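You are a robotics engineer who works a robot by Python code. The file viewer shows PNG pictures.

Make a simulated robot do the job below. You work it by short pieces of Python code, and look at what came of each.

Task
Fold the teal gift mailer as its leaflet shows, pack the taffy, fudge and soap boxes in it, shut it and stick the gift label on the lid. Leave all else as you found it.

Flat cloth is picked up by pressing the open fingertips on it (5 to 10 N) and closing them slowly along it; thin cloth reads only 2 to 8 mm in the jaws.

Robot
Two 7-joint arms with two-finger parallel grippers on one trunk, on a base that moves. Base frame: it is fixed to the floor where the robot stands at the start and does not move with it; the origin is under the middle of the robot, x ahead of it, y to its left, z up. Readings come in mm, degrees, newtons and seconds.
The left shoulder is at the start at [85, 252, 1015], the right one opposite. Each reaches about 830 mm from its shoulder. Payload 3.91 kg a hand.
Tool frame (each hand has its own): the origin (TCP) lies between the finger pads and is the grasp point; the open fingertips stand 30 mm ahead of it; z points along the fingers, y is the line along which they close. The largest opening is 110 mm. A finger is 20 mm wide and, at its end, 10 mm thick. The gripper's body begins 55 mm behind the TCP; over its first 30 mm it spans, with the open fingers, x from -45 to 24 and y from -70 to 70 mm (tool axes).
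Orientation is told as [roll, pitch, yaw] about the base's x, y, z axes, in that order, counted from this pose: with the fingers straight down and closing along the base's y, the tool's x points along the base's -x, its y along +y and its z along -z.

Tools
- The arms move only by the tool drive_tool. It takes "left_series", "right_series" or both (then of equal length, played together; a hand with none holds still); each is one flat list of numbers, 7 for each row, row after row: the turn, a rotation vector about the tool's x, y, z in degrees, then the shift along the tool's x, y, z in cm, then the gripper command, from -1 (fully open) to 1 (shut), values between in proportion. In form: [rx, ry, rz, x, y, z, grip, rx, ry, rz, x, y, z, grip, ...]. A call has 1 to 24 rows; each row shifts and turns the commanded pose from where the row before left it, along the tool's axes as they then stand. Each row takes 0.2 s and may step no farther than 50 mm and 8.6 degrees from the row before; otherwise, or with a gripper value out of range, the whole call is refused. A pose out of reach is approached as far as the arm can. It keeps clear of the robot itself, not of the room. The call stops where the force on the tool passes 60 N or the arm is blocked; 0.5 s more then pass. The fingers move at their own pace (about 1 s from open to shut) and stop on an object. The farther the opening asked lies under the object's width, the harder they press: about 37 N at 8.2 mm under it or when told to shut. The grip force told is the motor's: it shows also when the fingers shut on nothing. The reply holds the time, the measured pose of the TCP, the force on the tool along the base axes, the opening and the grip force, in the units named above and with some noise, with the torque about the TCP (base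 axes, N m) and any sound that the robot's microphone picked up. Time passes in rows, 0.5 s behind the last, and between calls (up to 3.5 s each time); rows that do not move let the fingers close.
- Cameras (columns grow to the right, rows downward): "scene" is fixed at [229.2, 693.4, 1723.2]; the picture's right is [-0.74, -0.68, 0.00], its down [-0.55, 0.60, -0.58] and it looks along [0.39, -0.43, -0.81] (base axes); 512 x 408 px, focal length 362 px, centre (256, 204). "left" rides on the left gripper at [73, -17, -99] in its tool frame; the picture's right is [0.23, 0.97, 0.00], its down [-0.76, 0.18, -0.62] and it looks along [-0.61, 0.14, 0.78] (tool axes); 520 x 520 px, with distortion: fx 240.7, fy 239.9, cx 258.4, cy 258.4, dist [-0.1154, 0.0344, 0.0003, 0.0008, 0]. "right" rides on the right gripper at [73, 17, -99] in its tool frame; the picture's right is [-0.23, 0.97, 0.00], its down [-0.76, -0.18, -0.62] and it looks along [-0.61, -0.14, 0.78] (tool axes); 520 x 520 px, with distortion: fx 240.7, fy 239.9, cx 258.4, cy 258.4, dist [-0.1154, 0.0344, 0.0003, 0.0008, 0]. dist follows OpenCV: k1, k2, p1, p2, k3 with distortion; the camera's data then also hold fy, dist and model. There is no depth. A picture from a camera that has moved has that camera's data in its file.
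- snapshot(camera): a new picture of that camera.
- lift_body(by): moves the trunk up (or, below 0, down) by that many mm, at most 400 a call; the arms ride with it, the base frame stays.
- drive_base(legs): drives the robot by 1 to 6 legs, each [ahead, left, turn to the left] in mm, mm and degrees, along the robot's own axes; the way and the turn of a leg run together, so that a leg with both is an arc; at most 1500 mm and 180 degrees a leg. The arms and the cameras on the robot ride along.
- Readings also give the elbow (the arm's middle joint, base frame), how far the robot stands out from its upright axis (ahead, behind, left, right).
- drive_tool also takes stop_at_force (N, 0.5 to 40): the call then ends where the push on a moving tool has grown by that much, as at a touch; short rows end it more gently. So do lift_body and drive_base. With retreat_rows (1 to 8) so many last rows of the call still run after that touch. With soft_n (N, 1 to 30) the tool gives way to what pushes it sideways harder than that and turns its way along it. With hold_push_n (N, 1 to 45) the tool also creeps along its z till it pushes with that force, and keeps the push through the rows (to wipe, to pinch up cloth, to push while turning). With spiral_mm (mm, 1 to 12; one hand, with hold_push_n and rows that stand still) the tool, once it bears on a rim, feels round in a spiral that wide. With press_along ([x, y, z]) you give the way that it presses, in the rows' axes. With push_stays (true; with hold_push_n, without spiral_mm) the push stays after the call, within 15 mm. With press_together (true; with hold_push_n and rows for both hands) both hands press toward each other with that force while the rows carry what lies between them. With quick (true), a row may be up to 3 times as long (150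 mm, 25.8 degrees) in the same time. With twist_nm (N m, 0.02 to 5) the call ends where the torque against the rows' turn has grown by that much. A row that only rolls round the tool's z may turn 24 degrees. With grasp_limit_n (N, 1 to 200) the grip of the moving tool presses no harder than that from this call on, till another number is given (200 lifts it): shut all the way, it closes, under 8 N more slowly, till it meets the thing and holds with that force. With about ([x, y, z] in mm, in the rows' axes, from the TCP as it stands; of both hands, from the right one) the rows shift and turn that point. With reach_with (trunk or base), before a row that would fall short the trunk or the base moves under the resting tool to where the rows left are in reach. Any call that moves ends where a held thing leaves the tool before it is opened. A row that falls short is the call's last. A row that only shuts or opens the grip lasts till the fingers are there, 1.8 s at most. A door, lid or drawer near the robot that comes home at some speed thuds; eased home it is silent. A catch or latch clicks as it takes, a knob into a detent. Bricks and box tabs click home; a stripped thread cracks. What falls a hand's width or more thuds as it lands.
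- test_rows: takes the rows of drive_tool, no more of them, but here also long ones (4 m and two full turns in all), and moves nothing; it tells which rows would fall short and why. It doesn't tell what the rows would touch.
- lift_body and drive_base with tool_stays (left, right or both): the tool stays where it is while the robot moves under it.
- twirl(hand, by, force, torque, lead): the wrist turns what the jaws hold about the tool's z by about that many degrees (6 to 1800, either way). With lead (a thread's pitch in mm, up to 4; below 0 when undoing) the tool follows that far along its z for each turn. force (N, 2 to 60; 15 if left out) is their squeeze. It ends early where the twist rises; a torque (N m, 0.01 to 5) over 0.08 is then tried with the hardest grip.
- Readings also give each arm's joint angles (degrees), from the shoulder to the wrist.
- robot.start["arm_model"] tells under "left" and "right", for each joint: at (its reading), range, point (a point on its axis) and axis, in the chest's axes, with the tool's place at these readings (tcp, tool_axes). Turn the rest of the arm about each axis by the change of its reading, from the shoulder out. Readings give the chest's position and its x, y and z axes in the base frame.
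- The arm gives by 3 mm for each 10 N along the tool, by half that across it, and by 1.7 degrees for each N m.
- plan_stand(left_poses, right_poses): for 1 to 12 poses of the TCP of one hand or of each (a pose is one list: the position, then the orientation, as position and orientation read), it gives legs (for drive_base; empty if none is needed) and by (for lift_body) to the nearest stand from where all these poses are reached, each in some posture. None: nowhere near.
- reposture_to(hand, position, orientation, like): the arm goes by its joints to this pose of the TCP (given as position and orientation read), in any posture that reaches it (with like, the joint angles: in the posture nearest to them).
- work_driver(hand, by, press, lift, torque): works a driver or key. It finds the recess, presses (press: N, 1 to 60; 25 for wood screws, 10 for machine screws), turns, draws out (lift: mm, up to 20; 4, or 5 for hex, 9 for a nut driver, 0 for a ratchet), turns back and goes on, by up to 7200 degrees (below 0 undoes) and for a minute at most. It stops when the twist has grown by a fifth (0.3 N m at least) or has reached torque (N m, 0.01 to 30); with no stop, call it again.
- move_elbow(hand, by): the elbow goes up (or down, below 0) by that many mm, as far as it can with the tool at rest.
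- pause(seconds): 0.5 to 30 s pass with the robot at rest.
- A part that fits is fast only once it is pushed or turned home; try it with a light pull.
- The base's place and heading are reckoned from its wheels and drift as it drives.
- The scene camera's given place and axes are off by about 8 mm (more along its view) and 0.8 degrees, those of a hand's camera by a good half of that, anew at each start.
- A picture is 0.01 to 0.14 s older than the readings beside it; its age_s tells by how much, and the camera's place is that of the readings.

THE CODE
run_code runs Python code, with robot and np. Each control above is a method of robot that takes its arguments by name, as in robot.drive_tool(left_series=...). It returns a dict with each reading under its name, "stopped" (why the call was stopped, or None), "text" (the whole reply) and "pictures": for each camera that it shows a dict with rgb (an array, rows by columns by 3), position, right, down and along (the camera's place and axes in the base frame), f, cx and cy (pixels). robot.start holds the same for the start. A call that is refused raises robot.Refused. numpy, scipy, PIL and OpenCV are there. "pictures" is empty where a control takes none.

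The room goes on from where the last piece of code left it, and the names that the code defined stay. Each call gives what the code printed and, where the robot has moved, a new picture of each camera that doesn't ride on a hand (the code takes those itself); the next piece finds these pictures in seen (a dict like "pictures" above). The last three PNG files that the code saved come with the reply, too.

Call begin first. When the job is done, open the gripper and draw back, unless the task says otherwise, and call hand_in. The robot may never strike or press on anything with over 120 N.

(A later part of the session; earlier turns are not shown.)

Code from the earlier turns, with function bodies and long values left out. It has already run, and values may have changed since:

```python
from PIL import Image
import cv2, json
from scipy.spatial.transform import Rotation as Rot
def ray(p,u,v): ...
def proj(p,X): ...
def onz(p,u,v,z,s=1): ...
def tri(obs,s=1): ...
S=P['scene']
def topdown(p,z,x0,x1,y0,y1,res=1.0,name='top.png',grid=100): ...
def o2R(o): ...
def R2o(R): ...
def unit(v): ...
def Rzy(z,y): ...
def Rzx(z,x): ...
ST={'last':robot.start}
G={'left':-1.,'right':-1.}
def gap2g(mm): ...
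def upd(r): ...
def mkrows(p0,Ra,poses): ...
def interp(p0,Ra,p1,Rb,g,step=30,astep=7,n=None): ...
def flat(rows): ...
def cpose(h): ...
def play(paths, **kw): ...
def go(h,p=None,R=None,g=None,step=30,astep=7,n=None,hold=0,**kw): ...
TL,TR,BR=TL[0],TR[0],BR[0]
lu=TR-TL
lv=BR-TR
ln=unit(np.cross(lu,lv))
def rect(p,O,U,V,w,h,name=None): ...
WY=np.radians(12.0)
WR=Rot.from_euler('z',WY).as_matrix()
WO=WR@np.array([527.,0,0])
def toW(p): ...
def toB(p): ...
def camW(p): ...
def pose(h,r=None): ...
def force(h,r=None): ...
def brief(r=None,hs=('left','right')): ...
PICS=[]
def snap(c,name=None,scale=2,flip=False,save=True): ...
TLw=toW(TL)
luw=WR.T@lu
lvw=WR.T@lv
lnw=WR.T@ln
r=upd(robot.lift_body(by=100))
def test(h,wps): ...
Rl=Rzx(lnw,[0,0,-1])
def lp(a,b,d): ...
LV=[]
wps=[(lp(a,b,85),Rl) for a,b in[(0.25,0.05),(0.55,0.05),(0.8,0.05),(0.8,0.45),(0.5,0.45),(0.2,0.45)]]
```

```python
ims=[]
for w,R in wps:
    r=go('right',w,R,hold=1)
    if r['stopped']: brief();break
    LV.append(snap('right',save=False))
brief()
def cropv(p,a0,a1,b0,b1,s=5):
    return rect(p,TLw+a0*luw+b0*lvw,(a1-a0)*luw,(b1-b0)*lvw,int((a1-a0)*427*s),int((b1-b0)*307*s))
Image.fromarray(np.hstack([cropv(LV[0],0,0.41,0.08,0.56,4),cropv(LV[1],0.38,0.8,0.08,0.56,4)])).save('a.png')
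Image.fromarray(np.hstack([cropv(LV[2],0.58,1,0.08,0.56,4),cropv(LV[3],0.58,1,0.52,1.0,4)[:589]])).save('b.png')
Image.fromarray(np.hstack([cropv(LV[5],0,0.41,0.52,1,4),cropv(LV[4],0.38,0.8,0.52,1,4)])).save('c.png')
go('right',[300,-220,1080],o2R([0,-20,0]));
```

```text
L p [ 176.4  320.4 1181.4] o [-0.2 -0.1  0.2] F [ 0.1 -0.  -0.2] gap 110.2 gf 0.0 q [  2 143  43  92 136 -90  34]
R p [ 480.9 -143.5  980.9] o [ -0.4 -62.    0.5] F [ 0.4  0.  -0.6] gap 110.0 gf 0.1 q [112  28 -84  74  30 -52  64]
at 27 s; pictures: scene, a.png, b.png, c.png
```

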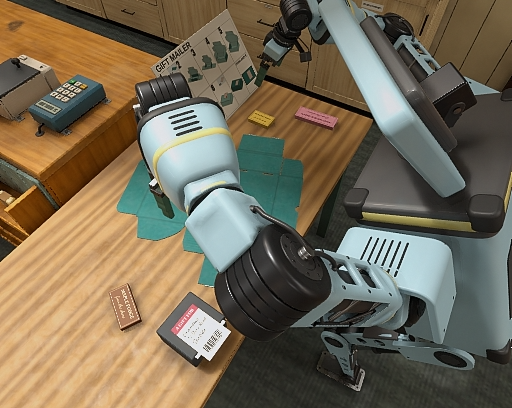

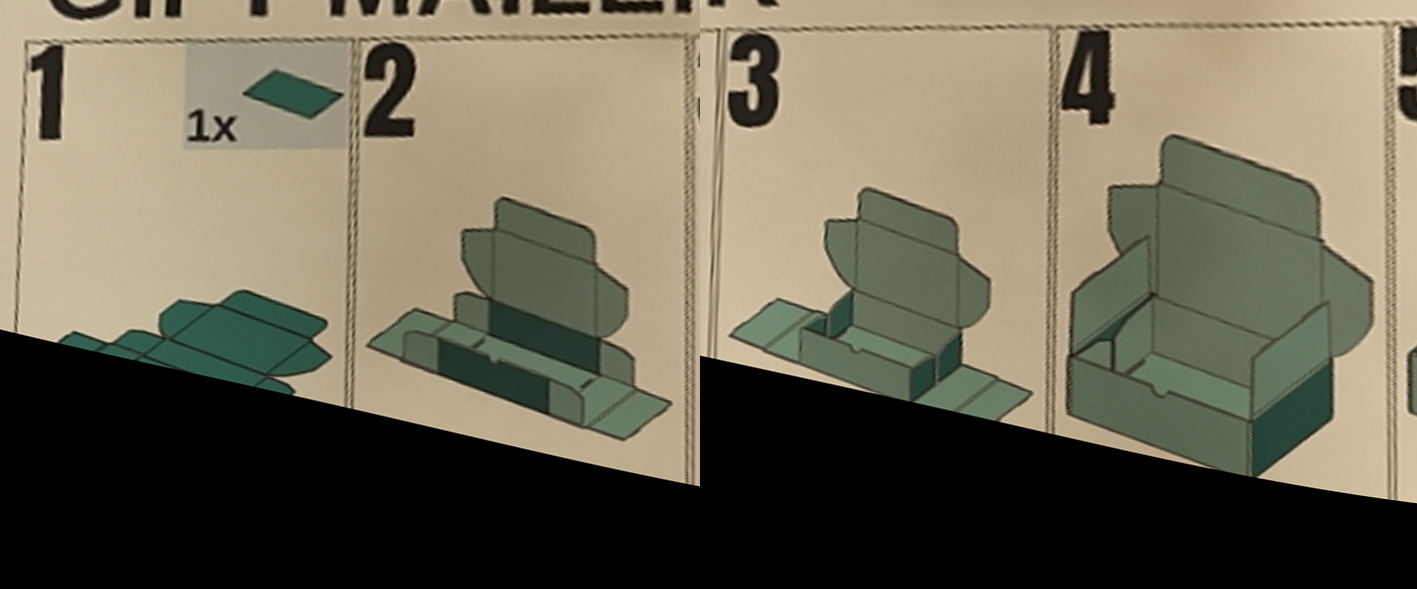

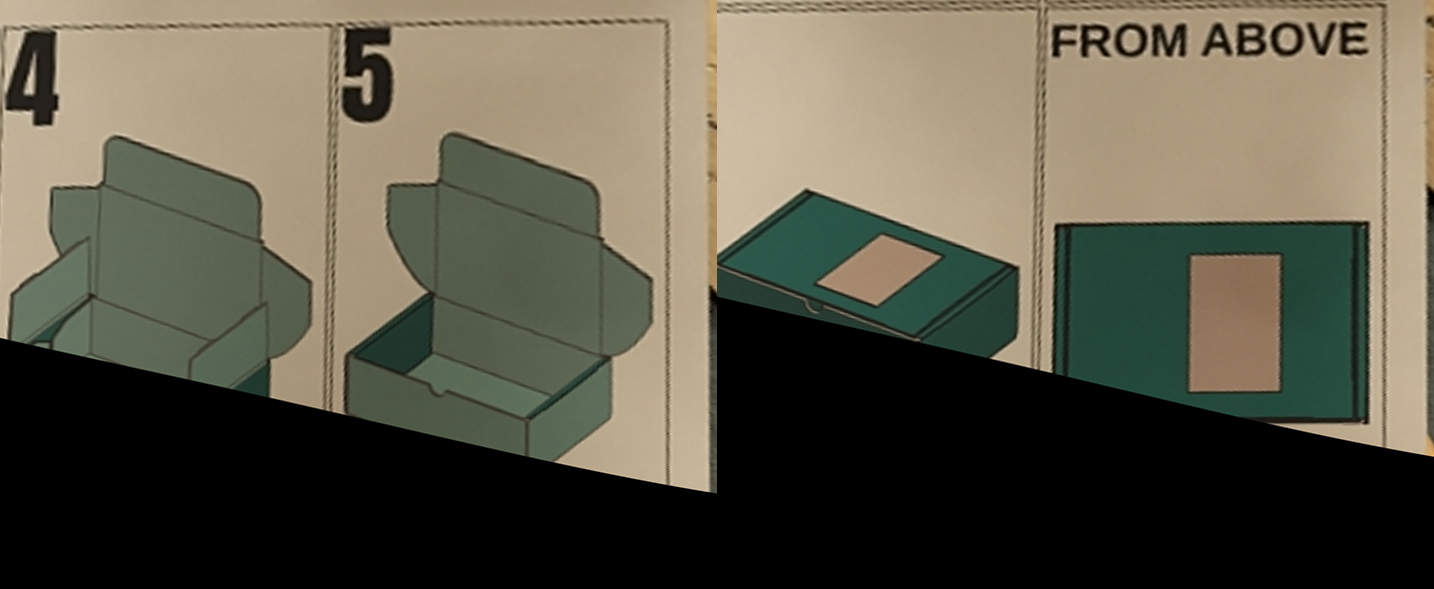

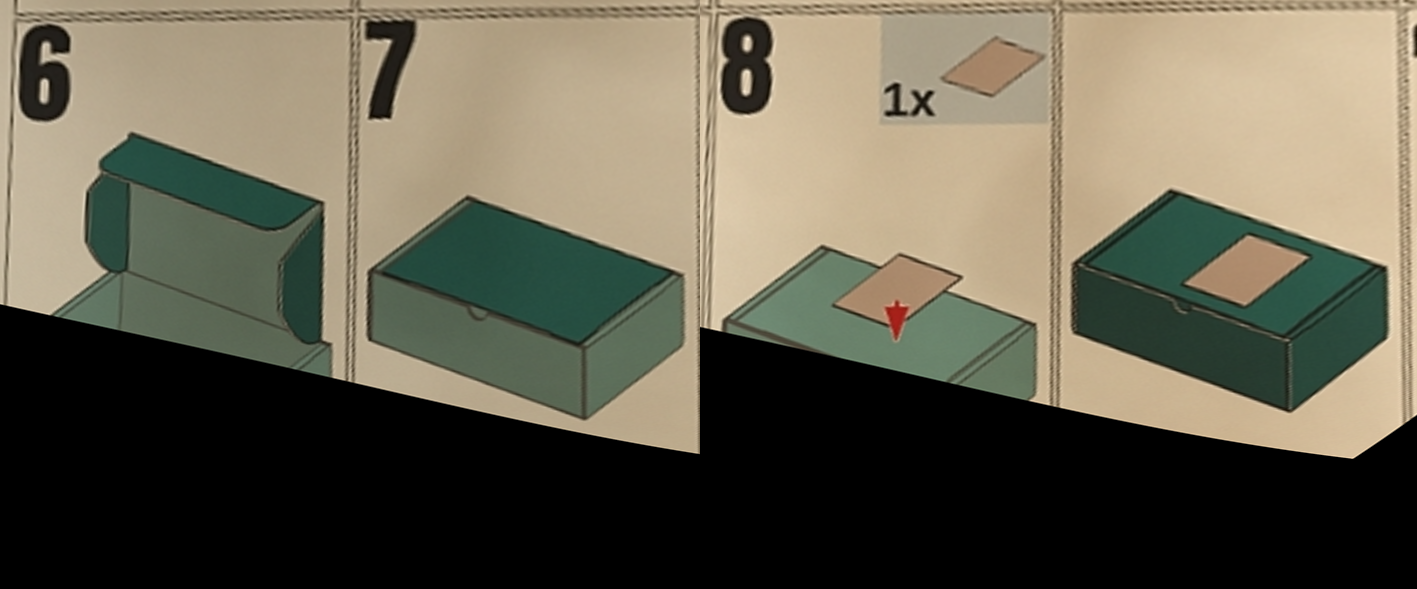

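```python
go('left',[200,420,1080],o2R([0,10,0]))
V=[]
for w,o in [([300,0,1020],[0,15,0]),([330,-120,960],[0,15,10]),([180,-100,950],[0,12,-15])]:
    if test('right',[(w,o2R(o))]):
        go('right',w,o2R(o),hold=2);V.append(snap('right',name='v%d'%len(V),flip=True))
brief()
```

```text
right every row is in reach
right every row is in reach
right every row is in reach
L p [ 202.6  421.9 1080.3] o [ 0.2 10.2  0.3] F [-0.1  0.8  1.1] gap 110.2 gf 0.0 q [-13 133  44  86 125 -95  24]
R p [ 179.1 -100.3  950.3] o [ -0.3  12.1 -14.9] F [ 1.1 -0.2 -1.1] gap 110.0 gf 0.0 q [119  35 -85  99 102 -97  81]
at 35 s; pictures: scene, v0.png, v1.png, v2.png
```

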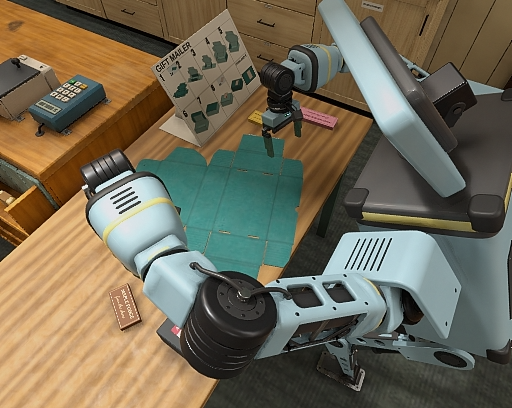

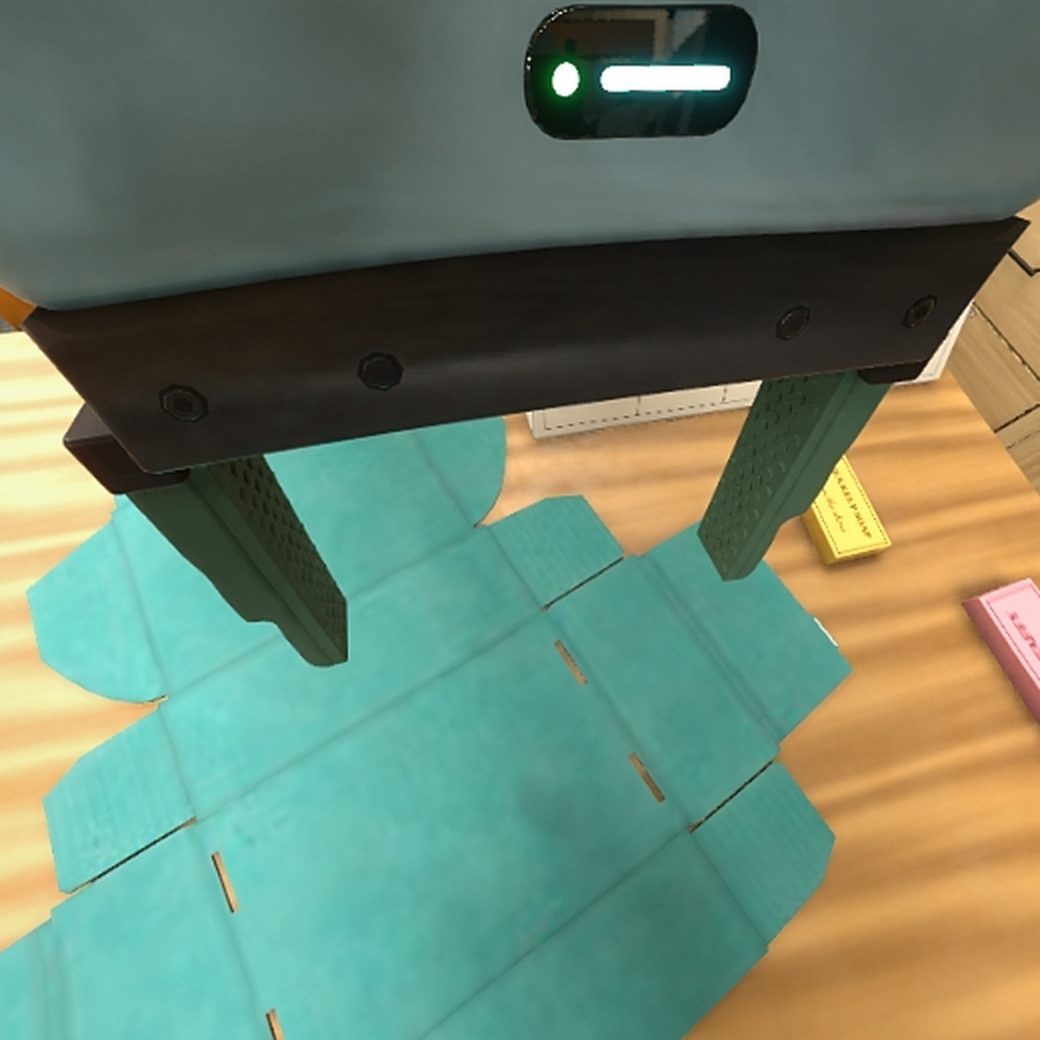

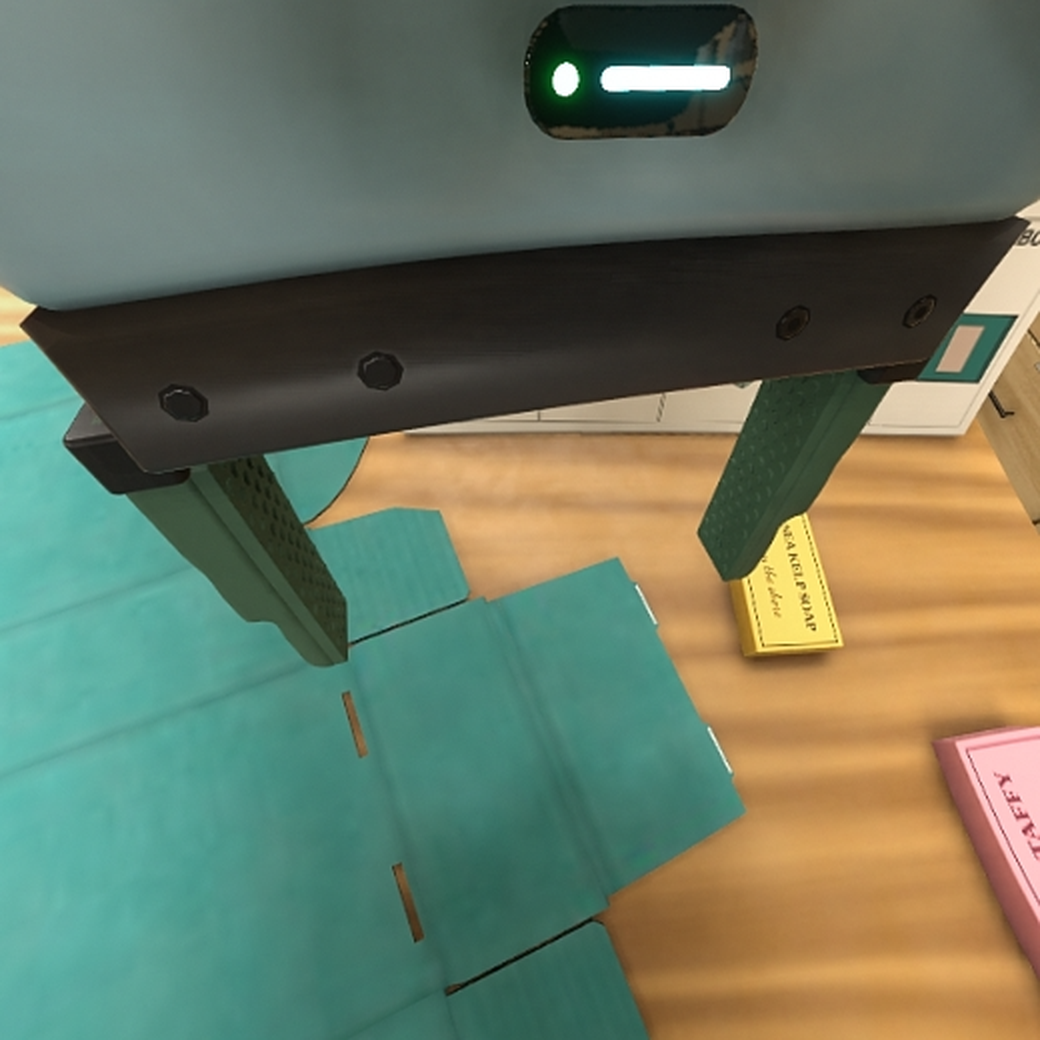

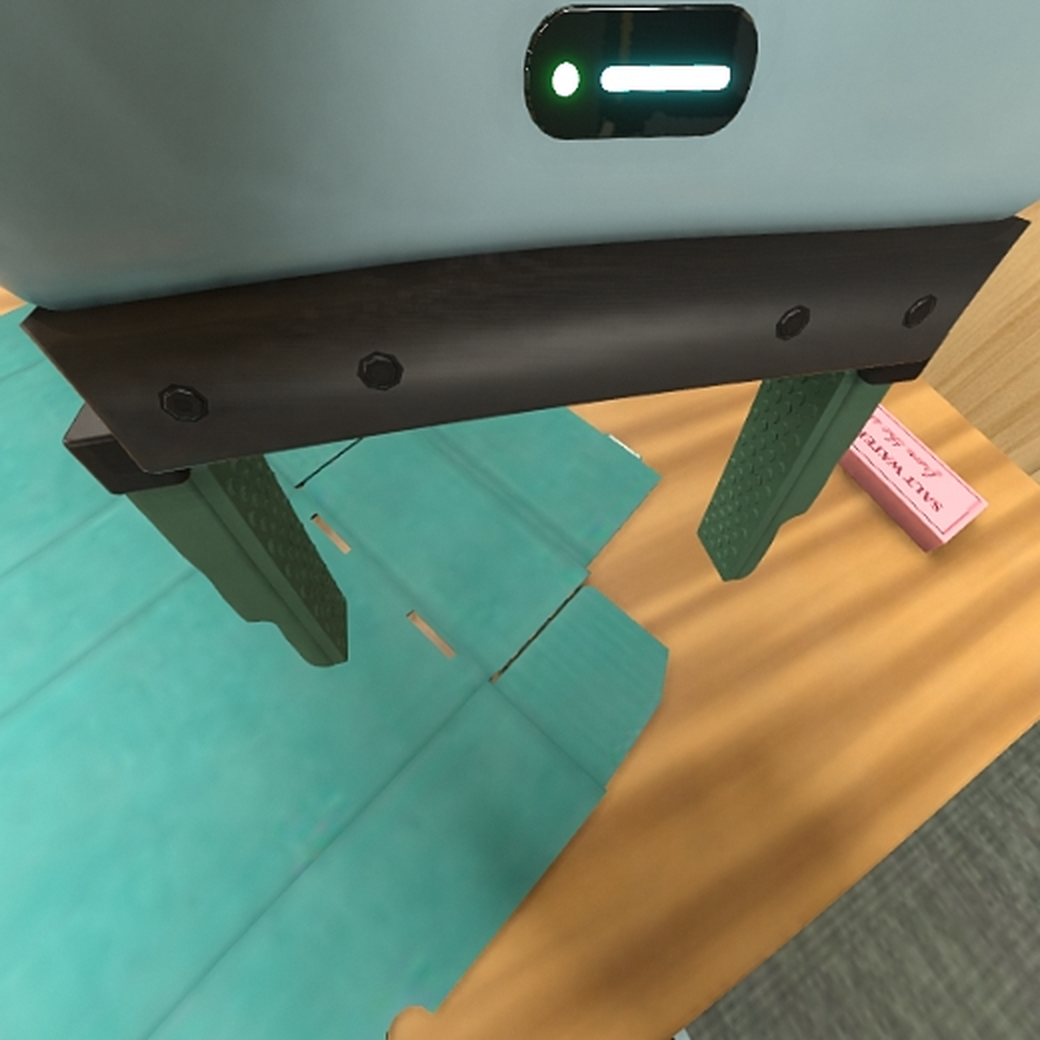

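```python
def views(h,lst):
    for w,o in lst:
        p0,Ra=pose(h)
        rows=mkrows(p0,Ra,[(np.array(w,float),o2R(o),G[h])])
        t=robot.test_rows(**{h+'_series':flat(rows)})['text']
        if 'every row' in t:
            r=go(h,w,o2R(o),hold=3)
            if r['stopped']: brief();break
            V.append(snap(h,save=False))
        else: print(w,o,t)
views('right',[([250,-50,930],[0,10,60]),([330,50,1000],[10,10,90]),([380,50,1000],[0,15,30]),([260,100,950],[15,10,0]),([220,0,1000],[0,5,-60]),([200,-100,900],[0,-10,20]),([200,-20,1100],[10,5,10])])
go('right',[200,-330,1060],o2R([0,0,0]))
views('left',[([250,200,1020],[0,10,0]),([200,230,920],[0,10,20]),([250,180,930],[0,10,-60]),([330,100,1000],[-10,10,-90]),([430,180,1000],[0,15,-20]),([260,50,950],[-15,10,0]),([220,150,1000],[0,5,60]),([130,200,900],[0,-10,-20]),([200,120,1100],[-10,5,-10])])
go('left',[200,420,1080],o2R([0,0,0]))
brief();print(len(V))
th=[cv2.resize(v['rgb'][::-1,::-1],(260,260)) for v in V]
while len(th)%5: th.append(th[0]*0)
Image.fromarray(np.vstack([np.hstack(th[i:i+5]) for i in range(0,len(th),5)])).save('a.png')
```

```text
[330, 50, 1000] [10, 10, 90] right hand would fall short: row 1 (row 1: the arm would meet the robot's body; short by 28.0 mm and 6.0 degrees; no clear posture reaches the last pose from here; it does with the base 100.0 mm ahead and 0.0 to the left; it does with the tool turned by [6.0, -29.0, 5.0] degrees about the base axes; with reach_with the robot looks for a place from which the rows are in reach)
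[380, 50, 1000] [0, 15, 30] right hand would fall short: row 1 (row 1: the arm is stretched; short by 73.0 mm and 13.0 degrees; no clear posture reaches the last pose from here; it does with the base 200.0 mm ahead and 0.0 to the left; with reach_with the robot looks for a place from which the rows are in reach)
[250, 200, 1020] [0, 10, 0] left hand would fall short: row 1 (row 1: joint 2 at its end (1 is at the shoulder); short by 43.0 mm and 0.0 degrees; another posture of the arm reaches the last pose; with reach_with the robot looks for a place from which the rows are in reach)
[250, 180, 930] [0, 10, -60] left hand would fall short: row 1 (row 1: joint 2 at its end (1 is at the shoulder); short by 44.0 mm and 49.0 degrees; another posture of the arm reaches the last pose; with reach_with the robot looks for a place from which the rows are in reach)
[330, 100, 1000] [-10, 10, -90] left hand would fall short: row 1 (row 1: joint 2 at its end (1 is at the shoulder); short by 163.0 mm and 89.0 degrees; another posture of the arm reaches the last pose; with reach_with the robot looks for a place from which the rows are in reach)
[430, 180, 1000] [0, 15, -20] left hand would fall short: row 1 (row 1: joint 2 at its end (1 is at the shoulder); short by 203.0 mm and 33.0 degrees; no clear posture reaches the last pose from here; it does with the base 200.0 mm ahead and 0.0 to the left; with reach_with the robot looks for a place from which the rows are in reach)
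[260, 50, 950] [-15, 10, 0] left hand would fall short: row 1 (row 1: joint 2 at its end (1 is at the shoulder); short by 138.0 mm and 16.0 degrees; another posture of the arm reaches the last pose; with reach_with the robot looks for a place from which the rows are in reach)
[220, 150, 1000] [0, 5, 60] left hand would fall short: row 1 (row 1: joint 2 at its end (1 is at the shoulder); short by 37.0 mm and 13.0 degrees; another posture of the arm reaches the last pose; with reach_with the robot looks for a place from which the rows are in reach)
[200, 120, 1100] [-10, 5, -10] left hand would fall short: row 1 (row 1: joint 2 at its end (1 is at the shoulder); short by 77.0 mm and 7.0 degrees; another posture of the arm reaches the last pose; with reach_with the robot looks for a place from which the rows are in reach)
L p [ 202.8  422.  1079.9] o [ 0.1  0.1 -0.3] F [-0.6 -0.2  0.4] gap 110.2 gf 0.0 q [-18 123  59  94 112 -94  31]
R p [ 200.4 -327.9 1060.7] o [0.2 0.3 0.1] F [-0.5 -0.1 -0.8] gap 110.0 gf 0.1 q [ 132   61  -83   97   99 -108   38]
10
at 58 s; pictures: scene, a.png
```

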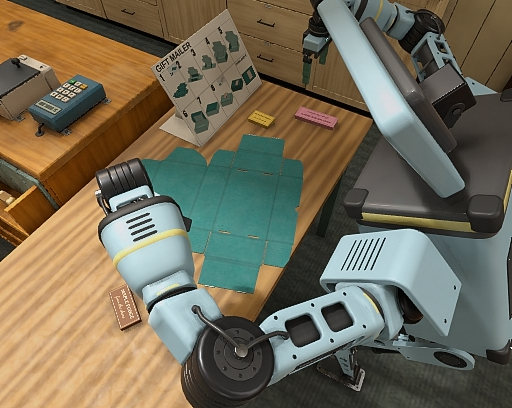

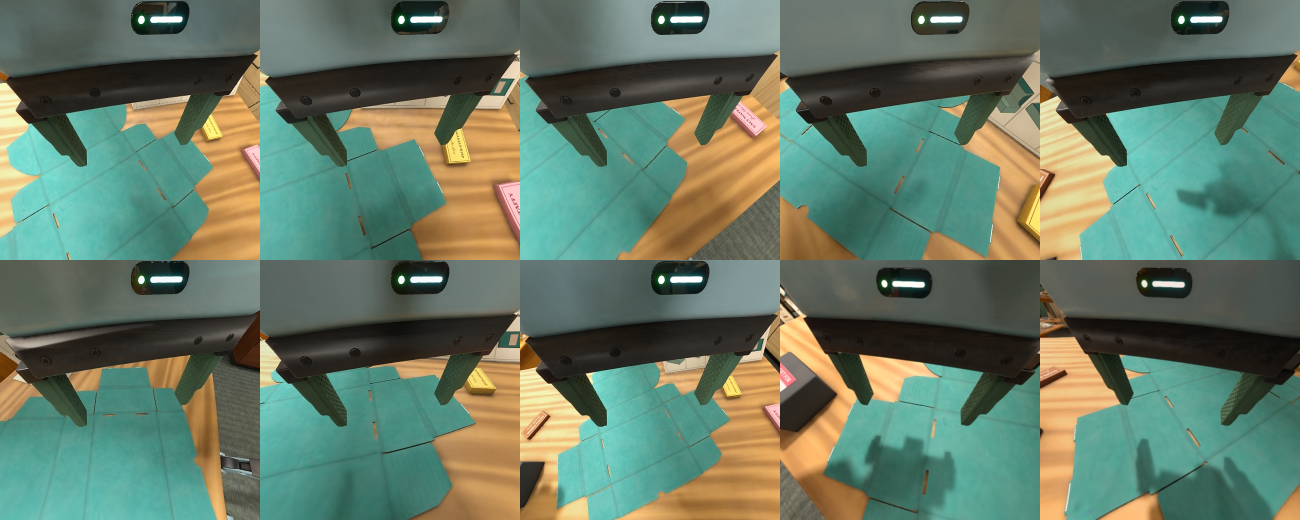

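```python
from scipy.optimize import least_squares
AM=robot.start['arm_model']
def chest(r=None):
    r=r or ST['last'];return toW(r['chest position']),WR.T@np.array(r['chest axes']).T
def rodr(a,t):
    K=np.array([[0,-a[2],a[1]],[a[2],0,-a[0]],[-a[1],a[0],0]]);return np.eye(3)+np.sin(t)*K+(1-np.cos(t))*K@K
def fk(h,q,ch=None,full=False):
    m=AM[h];c,C=ch or chest();R=C.copy();t=c.copy();pts=[];axs=[]
    for i in range(7):
        a=unit(m['axis'][i]);p=np.array(m['point'][i]);pts.append(R@p+t);axs.append(R@a)
        Ri=rodr(a,np.radians(q[i]-m['at'][i]));t=t+R@(p-Ri@p);R=R@Ri
    P_=R@np.array(m['tcp'])+t;Rt=R@np.array(m['tool_axes']).T
    return (P_,Rt,np.array(pts),np.array(axs)) if full else (P_,Rt)
for h in('left','right'):
    p_,R_,pts,_=fk(h,ST['last'][h+'_joint angles'],full=True);print(p_,R2o(R_),pose(h)[0]);print(pts)
def ik(h,p,R,q0,ch=None,it=60,w=0.02):
    m=AM[h];lo=np.array(m['range'])[:,0]+3;hi=np.array(m['range'])[:,1]-3
    q=np.clip(np.array(q0,float),lo,hi);ch=ch or chest()
    for k in range(it):
        P_,Rt,pts,axs=fk(h,q,ch,True)
        e=np.r_[p-P_,200*Rot.from_matrix(R@Rt.T).as_rotvec()]
        if np.linalg.norm(e)<0.3: break
        J=np.r_[np.cross(axs,P_-pts).T,200*axs.T]
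        free=np.ones(7,bool)
        for _ in range(3):
            Jf=J*free;dq=np.degrees(Jf.T@np.linalg.solve(Jf@Jf.T+100*np.eye(6),e))
            bad=((q<=lo+1e-6)&(dq<0))|((q>=hi-1e-6)&(dq>0))
            if not bad.any(): break
            free&=~bad
        s=np.abs(dq).max()
        if s>15: dq*=15/s
        q=np.clip(q+dq,lo,hi)
    return q,np.linalg.norm(e)
def margin(h,q):
    r=np.array(AM[h]['range']);return np.minimum(q-r[:,0],r[:,1]-q)
def iks(h,p,R,n=40,ch=None,show=8):
    r=np.array(AM[h]['range']);out=[];rng=np.random.default_rng(0)
    for i in range(n):
        q,e=ik(h,np.array(p,float),R,rng.uniform(r[:,0],r[:,1]),ch)
        if e<1: out.append((margin(h,q).min(),q,fk(h,q,ch,True)[2][3]))
    out.sort(key=lambda x:-x[0])
    for m,q,el in out[:show]: print(int(m),np.round(q).astype(int),'elbow',el)
    return out
_=iks('left',[200,300,1000],o2R([0,0,0]),show=14)
print(chest())
```

```text
[ 202.6  421.6 1079.4] [-0.1 -0.  -0.3] [ 202.8  422.  1079.9]
[[-230.8  221.4 1108.3]
 [-231.2  291.4 1108.3]
 [-191.4  375.4 1145. ]
 [ -72.5  557.3 1233.8]
 [  24.8  530.4 1252.8]
 [ 202.5  421.8 1269.4]
 [ 202.5  421.7 1214.3]]
[ 201.3 -329.1 1059.9] [0.2 0.3 0.1] [ 200.4 -327.9 1060.7]
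[[-228.9 -142.6 1108.3]
 [-228.5 -212.6 1108.3]
 [-180.8 -299.6 1119.1]
 [ -44.8 -488.  1153.7]
 [  46.  -453.6 1187.5]
 [ 202.2 -329.7 1249.9]
 [ 201.9 -329.5 1194.9]]
25 [ 145   49 -109  105  106  -86   52] elbow [ -11.2  524.7 1202.3]
24 [ 145   49 -110  105  -74   86 -128] elbow [ -11.6  524.2 1204.5]
16 [-37 131  73 105 105 -87  52] elbow [ -10.1  526.  1196.2]
10 [ 118   49  -74  105   93 -105   55] elbow [   6.2  526.6 1110.5]
5 [ 112   48  -66  105   90 -109   55] elbow [  10.3  521.6 1089.2]
3 [ 109   47  -62  105   88 -111   55] elbow [  12.4  518.2 1078.4]
3 [-12 144  37 105 124 -66  42] elbow [ -28.9  474.9 1300.8]
3 [ 108   47  -61  105  -92  112 -125] elbow [  12.7  517.6 1076.5]
3 [ -63  131  107  105   93 -105   55] elbow [   6.6  526.2 1108.1]
3 [ -12  144   36  105  -55   65 -138] elbow [ -29.1  473.7 1302.2]
3 [-12 144  36 105 125 -65  42] elbow [ -29.3  473.7 1302.4]
3 [ -12  144   36  105  -55   65 -138] elbow [ -29.1  473.7 1302.2]
3 [-12 144  36 105 125 -65  42] elbow [ -29.1  473.7 1302.2]
(array([-247.3,   39.3, 1118. ]), array([[ 0.9, -0. ,  0.5],
       [ 0. ,  1. ,  0. ],
       [-0.5,  0. ,  0.9]]))
at 58 s; pictures: none, as the robot has not moved
```

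```python
def repost(h,p,R,like=None):
    kw={} if like is None else {'like':[float(x) for x in like]}
    r=upd(robot.reposture_to(hand=h,position=[float(x) for x in toB(p)],orientation=[float(x) for x in R2o(WR@R)],**kw));return r
go('left',[180,440,1130],o2R([0,-10,0]))
q,e=ik('left',np.array([180,420,1130.]),o2R([0,-15,0]),[135,55,-85,100,100,-100,50]);print(q,e)
try:
    r=repost('left',[180,420,1130],o2R([0,-15,0]),q);brief()
except robot.Refused as ex: print(ex)
```

```text
[ 141.8   66.9  -81.5  105.6   97.3 -104.1   39.6] 0.21061666091703088
L p [ 181.1  421.2 1129.4] o [ -0.1 -14.9   0.1] F [ 0.3 -0.3 -0.4] gap 110.2 gf 0.0 q [ 122   66  -64  107   91 -108   40]
R p [ 200.2 -327.9 1060.8] o [0.2 0.3 0.1] F [-0.   0.3  0.1] gap 110.0 gf 0.2 q [ 121   61  -75   98   95 -108   38]
at 65 s; pictures: scene
```

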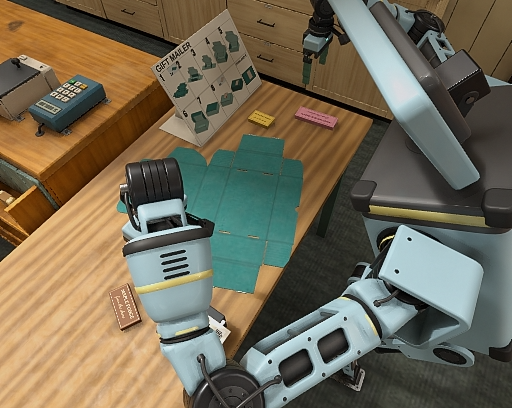

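```python
views('left',[([250,200,1020],[0,10,0]),([250,180,930],[0,10,-60]),([300,100,1000],[-10,5,-80]),([330,200,1000],[0,5,-20]),([260,50,950],[-15,10,0]),([220,150,1000],[0,5,60]),([200,120,1100],[-10,0,-10]),([360,250,1000],[0,-10,10])])
go('left',[180,420,1080],o2R([0,0,0]))
brief();print(len(V))
Image.fromarray(np.hstack([V[10]['rgb'],V[0]['rgb']])).resize((1560,780)).save('a.png')
```

```text
L p [ 179.9  419.2 1079.4] o [-0.4  0.   0.3] F [ 0.1 -0.5 -0.2] gap 110.2 gf 0.1 q [ 132   63  -81  100  100 -109   39]
R p [ 200.1 -327.8 1060.8] o [0.2 0.3 0.1] F [ 0.6 -1.  -1.5] gap 110.0 gf 0.1 q [ 125   60  -75   98   96 -110   39]
18
at 86 s; pictures: scene, a.png
```

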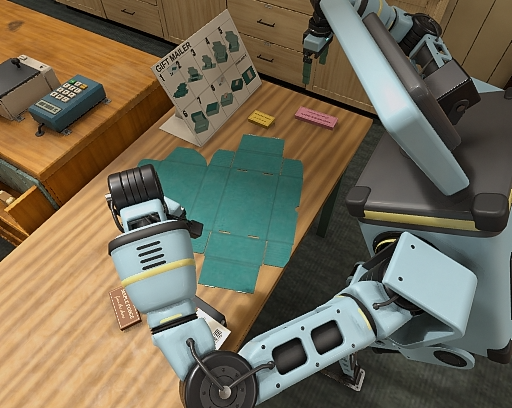

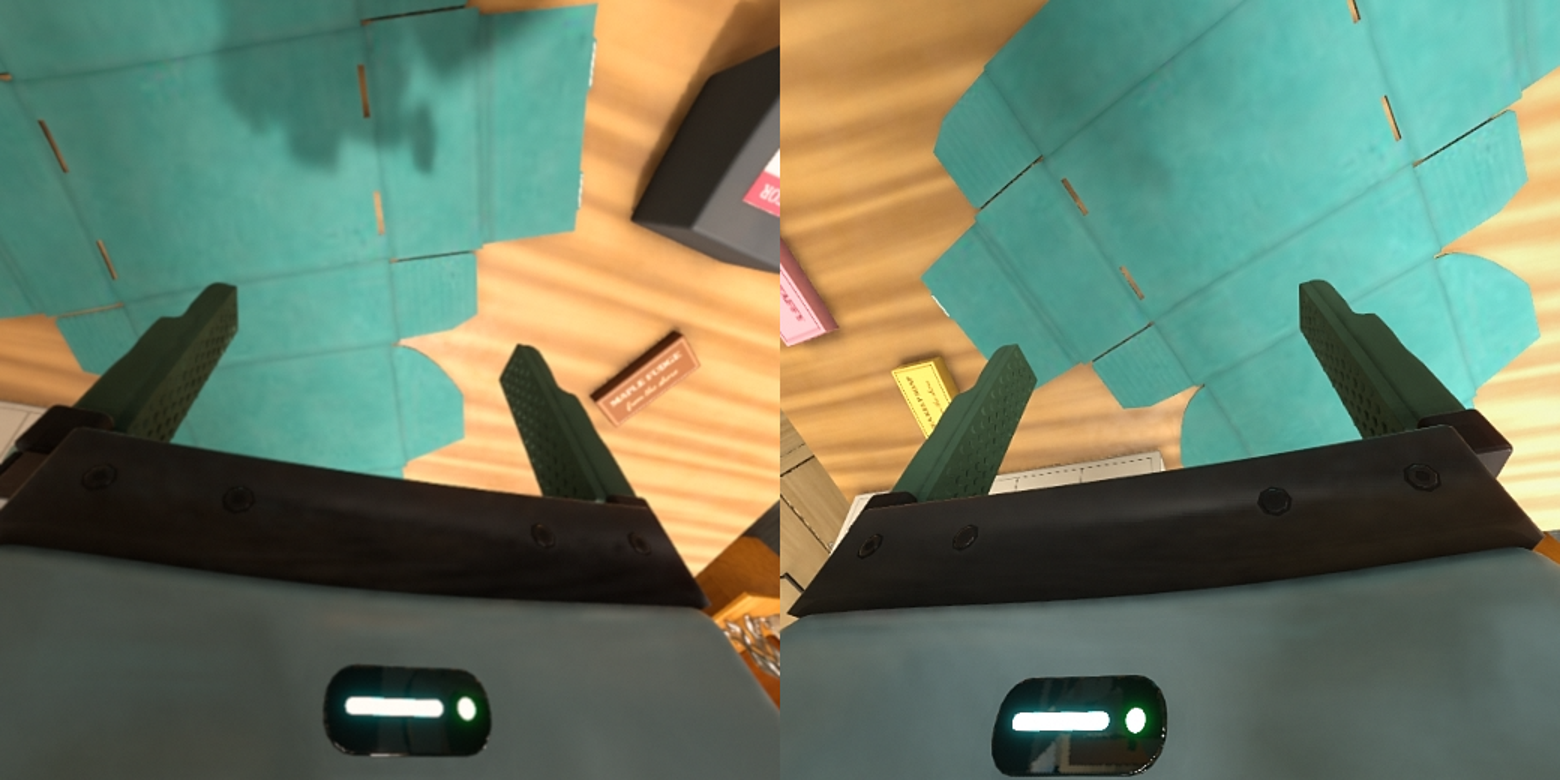

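```python
from scipy.ndimage import map_coordinates,gaussian_filter
def gmask(c):
    m=np.ones((520,520),np.uint8)
    if c=='left':
        polys=[[(0,450),(35,395),(80,395),(195,285),(225,272),(248,280),(248,315),(190,432),(530,488),(488,378),(515,335),(545,340),(590,390),(630,485),(660,495),(720,600),(780,600),(780,780),(0,780)]]
    else:
        polys=[[(0,600),(65,495),(105,480),(165,395),(215,335),(245,335),(268,372),(222,482),(562,425),(508,328),(508,275),(545,268),(605,315),(680,398),(710,398),(745,440),(735,480),(780,540),(780,780),(0,780)]]
    cv2.fillPoly(m,[np.int32(np.array(p)/1.5) for p in polys],0)
    m[:3]=0;m[:,:3]=0;m[:,-3:]=0
    return cv2.erode(m,np.ones((5,5)))
GM={c:gmask(c) for c in('left','right')}
def teal(rgb):
    a=rgb.astype(float);d=(a[...,1]-a[...,0])/(a[...,1]+a[...,0]+10)
    return np.clip((d+0.08)/0.30,0,1)
def corr(p,x):
    # x: rotvec(deg) and shift(mm) in camera axes
    q=dict(p);C=np.c_[p['right'],p['down'],p['along']]
    u,_,vt=np.linalg.svd(C);C=u@vt
    q['position']=p['position']+C@x[3:6];C2=C@Rot.from_rotvec(np.radians(x[:3])).as_matrix()
    q['right'],q['down'],q['along']=C2.T;return q
gx,gy=np.meshgrid(np.arange(-10,600,2.5),np.arange(-280,400,2.5),indexing='ij')
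GP=np.c_[gx.ravel(),gy.ravel()]
def sample(x,imgs,pts,valid=None):
    out=[];val=[]
    for i,v in enumerate(V):
        q=corr(v,x[0:6] if v['cam']=='left' else x[6:12])
        X=np.c_[pts,np.full(len(pts),x[12])]
        uv=proj(q,X)
        out.append(map_coordinates(imgs[i],uv.T[::-1],order=1,mode='nearest'))
        if valid is None:
            d=X-q['position'];cz=d@q['along']/np.linalg.norm(d,axis=1)
            val.append((map_coordinates(GM[v['cam']],uv.T[::-1],order=0,cval=0)>0)&(cz>0.55)&(np.linalg.norm(d,axis=1)<520))
    return np.array(out),(np.array(val) if valid is None else valid)
x=np.zeros(13);x[12]=797
for sg in(3,1.5,1.0):
    imgs=[gaussian_filter(teal(v['rgb']),sg) for v in V]
    o,val=sample(x,imgs,GP);cnt=val.sum(0);mean=(o*val).sum(0)/np.maximum(cnt,1)
    sel=(cnt>=3)&(mean>0.15)&(mean<0.85)&(GP[:,0]>15)&(GP[:,0]<470)&(GP[:,1]<365)
    pts=GP[sel];val=val[:,sel]
    def res(x):
        o,_=sample(x,imgs,pts,val);m=(o*val).sum(0)/val.sum(0)
        return np.r_[(o-m)[val],x[[0,1,2,6,7,8]]*0.2,x[[3,4,5,9,10,11]]*0.03]
    s=least_squares(res,x,loss='soft_l1',f_scale=0.1,diff_step=None,x_scale=[.2]*3+[1]*3+[.2]*3+[1]*3+[1],max_nfev=15,jac=lambda x:np.array([(res(x+d)-res(x-d))/(2*d.sum()) for d in np.diag([.03]*3+[.2]*3+[.03]*3+[.2]*3+[.2])]).T)
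    x=s.x;print(len(pts),np.round(x,2).tolist(),np.std(s.fun))
CAL={'left':x[0:6],'right':x[6:12]};ZB=x[12]
```

```text
3178 [-0.94, 0.3, 0.27, 2.21, -3.0, 2.28, -0.08, 0.14, 0.05, 5.55, -0.13, 6.37, 803.53] 0.07185540881329974
1603 [-1.0, 0.13, 0.22, 2.98, -3.29, 2.6, -0.11, 0.16, 0.17, 4.93, -0.5, 6.93, 802.34] 0.11269185615747958
1313 [-0.96, 0.22, 0.19, 2.55, -3.3, 2.84, -0.04, 0.2, 0.08, 5.15, -0.16, 7.3, 802.74] 0.13826004580914442
at 86 s; pictures: none, as the robot has not moved
```

```python
def go2(L=None,R=None,step=30,astep=7,hold=0,n=None,**kw):
    t={h:v for h,v in(('left',L),('right',R)) if v is not None};ns=[]
    for h,v in t.items():
        p0,Ra=pose(h);v=list(v)+[None]*(3-len(v))
        v=[p0 if v[0] is None else np.array(v[0],float),Ra if v[1] is None else v[1],G[h] if v[2] is None else v[2]];t[h]=v
        ns.append(len(interp(p0,Ra,v[0],v[1],0,step,astep)))
    n=n or max(ns);paths={}
    for h,v in t.items():
        pa=interp(*pose(h),*v,n=n);paths[h]=pa+[pa[-1]]*hold
    return play(paths,**kw)
def rest(s=1.0): return upd(robot.pause(seconds=s))
D=o2R([0,0,0])
go2(L=([310,390,900],D,1),R=([80,-250,900],D,1))
go2(L=([310,390,845],D,1),R=([80,-250,845],D,1),step=15,hold=2);brief()
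for h in('right','left'):
    p0,_=pose(h)
    r=go(h,[p0[0],p0[1],820],D,step=1.5,stop_at_force=3);brief(hs=[h])
    rest(1);brief(hs=[h])
pr=snap('right',flip=True)
```

```text
L p [310.3 390.5 845.8] o [ 0.1 -0.3 -0.1] F [0.3 0.3 0.4] gap 0.0 gf 28.2 q [110  44 -90  71  86 -82  27]
R p [  78.6 -246.4  844.8] o [ 0.1 -0.2 -0.2] F [ 0.3 -0.4  0.3] gap 0.1 gf 26.5 q [101  68 -87 131  76 -84  64]
R p [  80.4 -248.5  829.6] o [ 0.  -0.2 -0.2] F [-0.  -0.1  0.2] gap 0.1 gf 26.4 q [ 99  67 -88 130  74 -83  64]
STOPPED: stopped in row 13 (right hand): the force on the tool changed by as much as was asked; the commanded pose now lies on the row's line, as far along as the tool got
R p [  80.4 -248.3  830.5] o [ 0.1 -0.2 -0.2] F [0.4 0.9 0.7] gap 0.1 gf 26.6 q [ 99  68 -88 130  74 -83  64]
L p [310.7 389.9 830.1] o [ 0.1 -0.3 -0.2] F [-0.2 -0.4  0. ] gap 0.0 gf 28.6 q [108  43 -90  70  85 -81  26]
STOPPED: stopped in row 14 (left hand): the force on the tool changed by as much as was asked; the commanded pose now lies on the row's line, as far along as the tool got
L p [310.7 390.2 830.1] o [ 0.1 -0.3 -0.1] F [ 0.3 -0.3  0.3] gap 0.0 gf 28.8 q [108  43 -90  70  85 -81  26]
at 98 s; pictures: scene, right.png
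```

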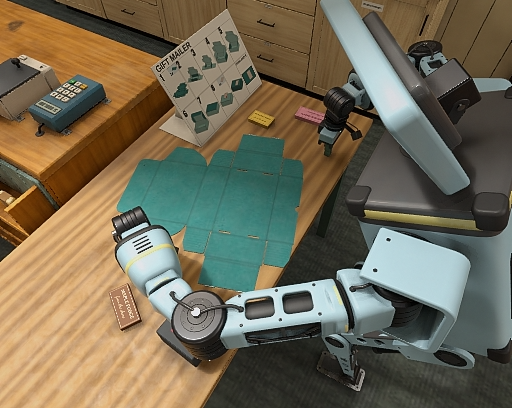

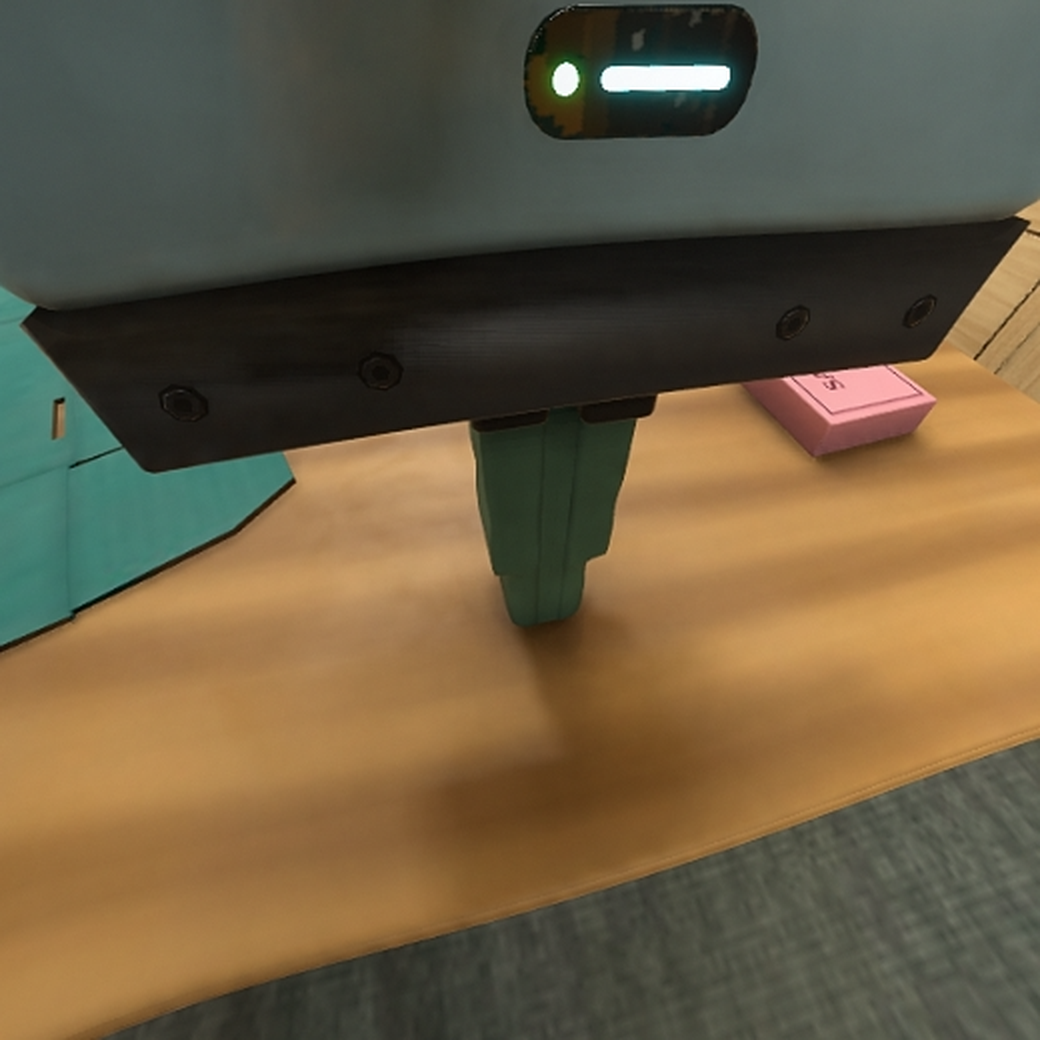

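```python
ZT=800.
go2(L=([310,390,900],D,1),R=([80,-250,900],D,1))
VC=[corr(v,CAL[v['cam']]) for v in V]
CAL['scene']=np.zeros(6)
def snap(c,name=None,scale=2,flip=None,save=True):
    r=upd(robot.snapshot(camera=c)); p=corr(camW(r['pictures'][c]),CAL[c]);p['cam']=c
    p['poses']={h:pose(h) for h in('left','right')}
    if flip is None: flip=c!='scene' and p['down'][2]>0
    p['flip']=flip;p['scale']=scale
    if save:
        im=Image.fromarray(p['rgb'])
        if scale!=1: im=im.resize((int(im.width*scale),int(im.height*scale)),Image.LANCZOS)
        if flip: im=im.rotate(180)
        im.save((name or c)+'.png')
    PICS.append(p);p['id']=len(PICS)-1
    return p
def mosaic(views,O,yaw,u0,u1,v0,v1,z,res=0.5):
    us=np.arange(u1,u0,-res);vs=np.arange(v1,v0,-res);U,Vv=np.meshgrid(us,vs,indexing='ij')
    c,s=np.cos(np.radians(yaw)),np.sin(np.radians(yaw))
    X=np.c_[O[0]+c*U.ravel()-s*Vv.ravel(),O[1]+s*U.ravel()+c*Vv.ravel(),np.full(U.size,z)]
    acc=np.zeros(U.shape+(3,));W=np.zeros(U.shape)
    for q in views:
        uv=proj(q,X).astype(np.float32);mx,my=uv[:,0].reshape(U.shape),uv[:,1].reshape(U.shape)
        d=X-q['position'];dn=np.linalg.norm(d,axis=1);cz=d@q['along']/dn
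        w=((cz>0.55)*(200/dn)**4*(np.abs(d[:,2])/dn)**2).reshape(U.shape)
        if q['cam']!='scene': w=w*cv2.remap(GM[q['cam']],mx,my,cv2.INTER_NEAREST)
        acc+=cv2.remap(q['rgb'],mx,my,cv2.INTER_CUBIC)*w[...,None];W+=w
    im=(acc/np.maximum(W,1e-9)[...,None]).astype(np.uint8)
    for u in range(int(np.ceil(u0/50))*50,int(u1),50):
        r=int((u1-u)/res);cv2.putText(im,str(u),(2,r+4),0,0.4,(255,255,255),1)
        for v in range(int(np.ceil(v0/50))*50,int(v1),50): cv2.drawMarker(im,(int((v1-v)/res),r),(255,255,255),cv2.MARKER_CROSS,6,1)
    for v in range(int(np.ceil(v0/50))*50,int(v1),50): cv2.putText(im,str(v),(int((v1-v)/res)-12,12),0,0.4,(255,255,255),1)
    return im
im=mosaic(VC,[209,61],19.5,-200,440,-330,330,ZB);Image.fromarray(im).save('a.png')
```

```text
at 99 s; pictures: scene, a.png
```

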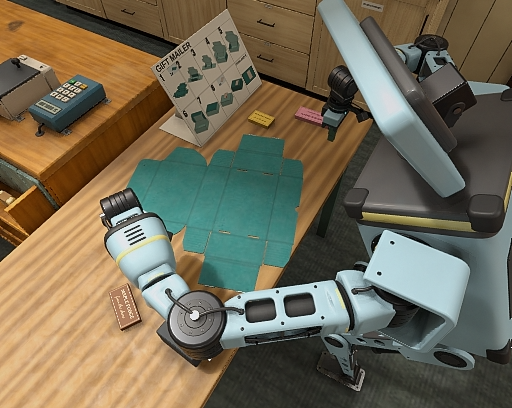

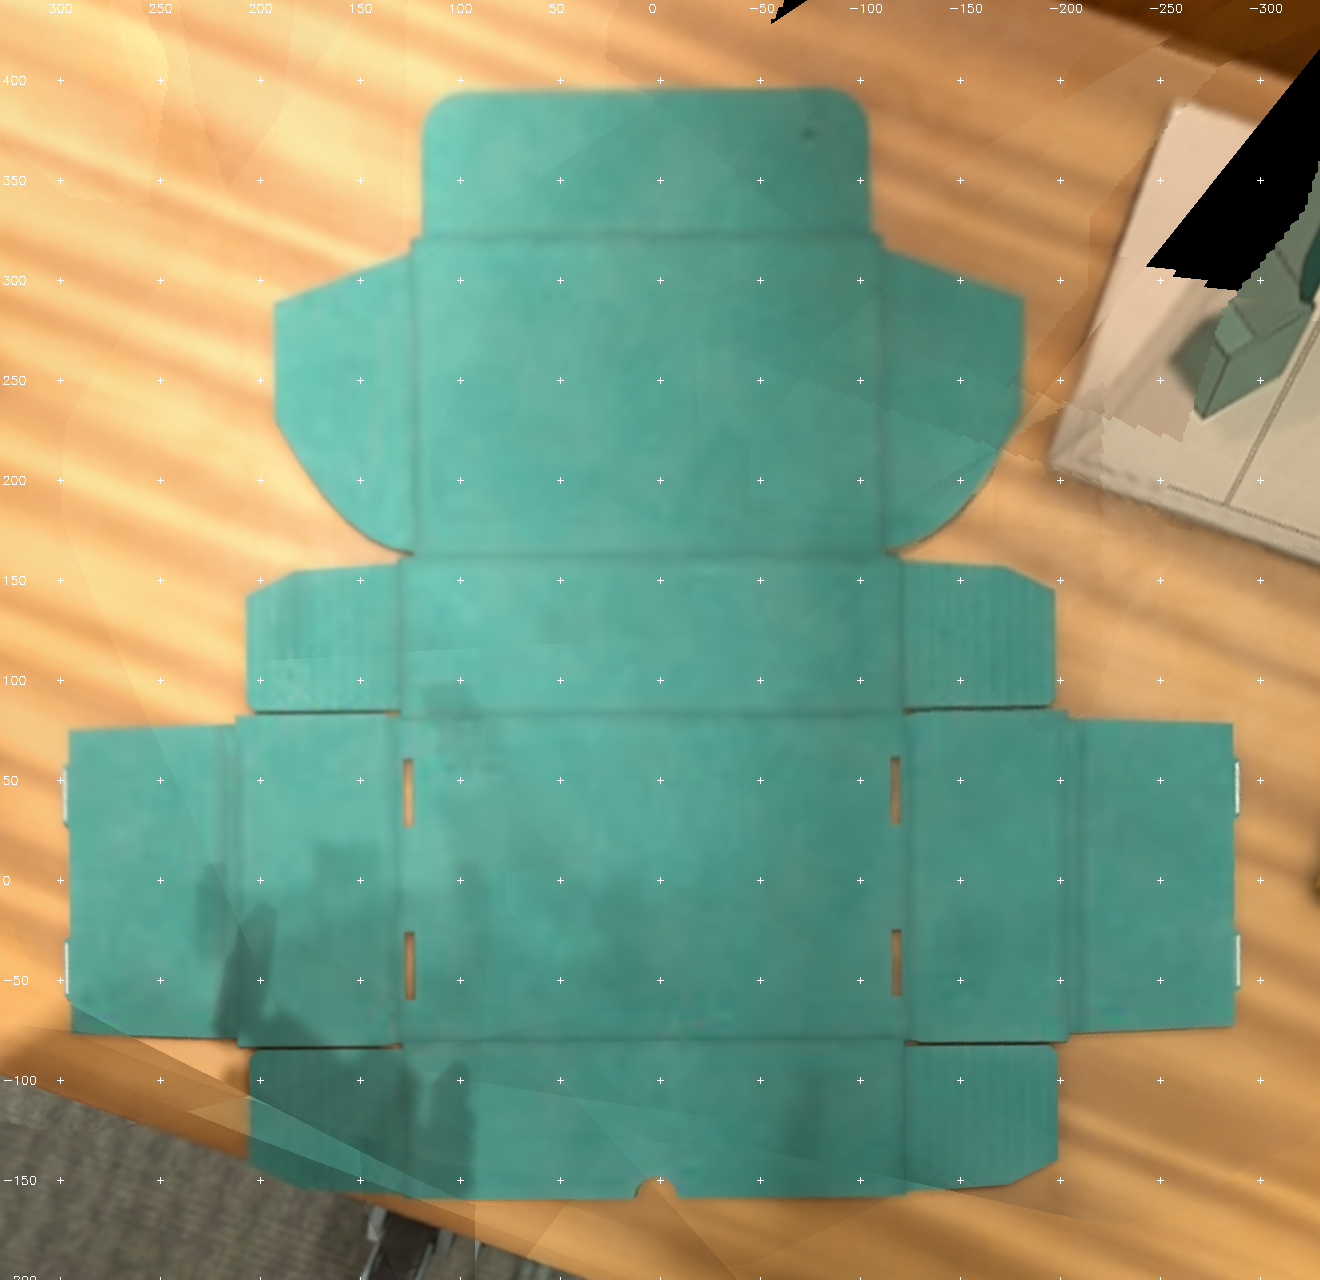

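```python
go2(L=([200,250,1000],D,1),R=([150,-200,1000],D,-1))
ok=test('right',[([200,10,990],o2R([70,0,0]))]);ok2=test('left',[([160,110,950],o2R([0,0,0]))])
go('left',[160,110,950],D);go('right',[200,0,990],o2R([70,0,0]),hold=2);brief()
f1=snap('right','a',flip=False)
go('left',[160,110,950],o2R([0,0,-90]),g=gap2g(30),hold=4);brief()
f2=snap('right','b',flip=False)
```

```text
right every row is in reach
left every row is in reach
L p [159.  109.1 950.2] o [0.1 0.3 0.4] F [ 0.  -0.3 -0.6] gap 0.0 gf 29.1 q [120  25 -86 106  92 -94  81]
R p [201.1  -2.  992. ] o [70.4 -0.2 -0.1] F [-0.3 -0.6  0.3] gap 109.9 gf 0.1 q [ 88  41 -58 106 115 -49  44]
L p [160.9 110.5 951.3] o [  0.    0.2 -90. ] F [-0.3  0.1  0.5] gap 30.3 gf 0.1 q [119  25 -85 106  92 -95 -10]
R p [201.1  -1.9 992. ] o [70.3  0.1 -0.2] F [ 0.   0.5 -0.2] gap 109.9 gf 0.1 q [ 89  41 -59 106 116 -48  43]
at 109 s; pictures: scene, a.png, b.png
```

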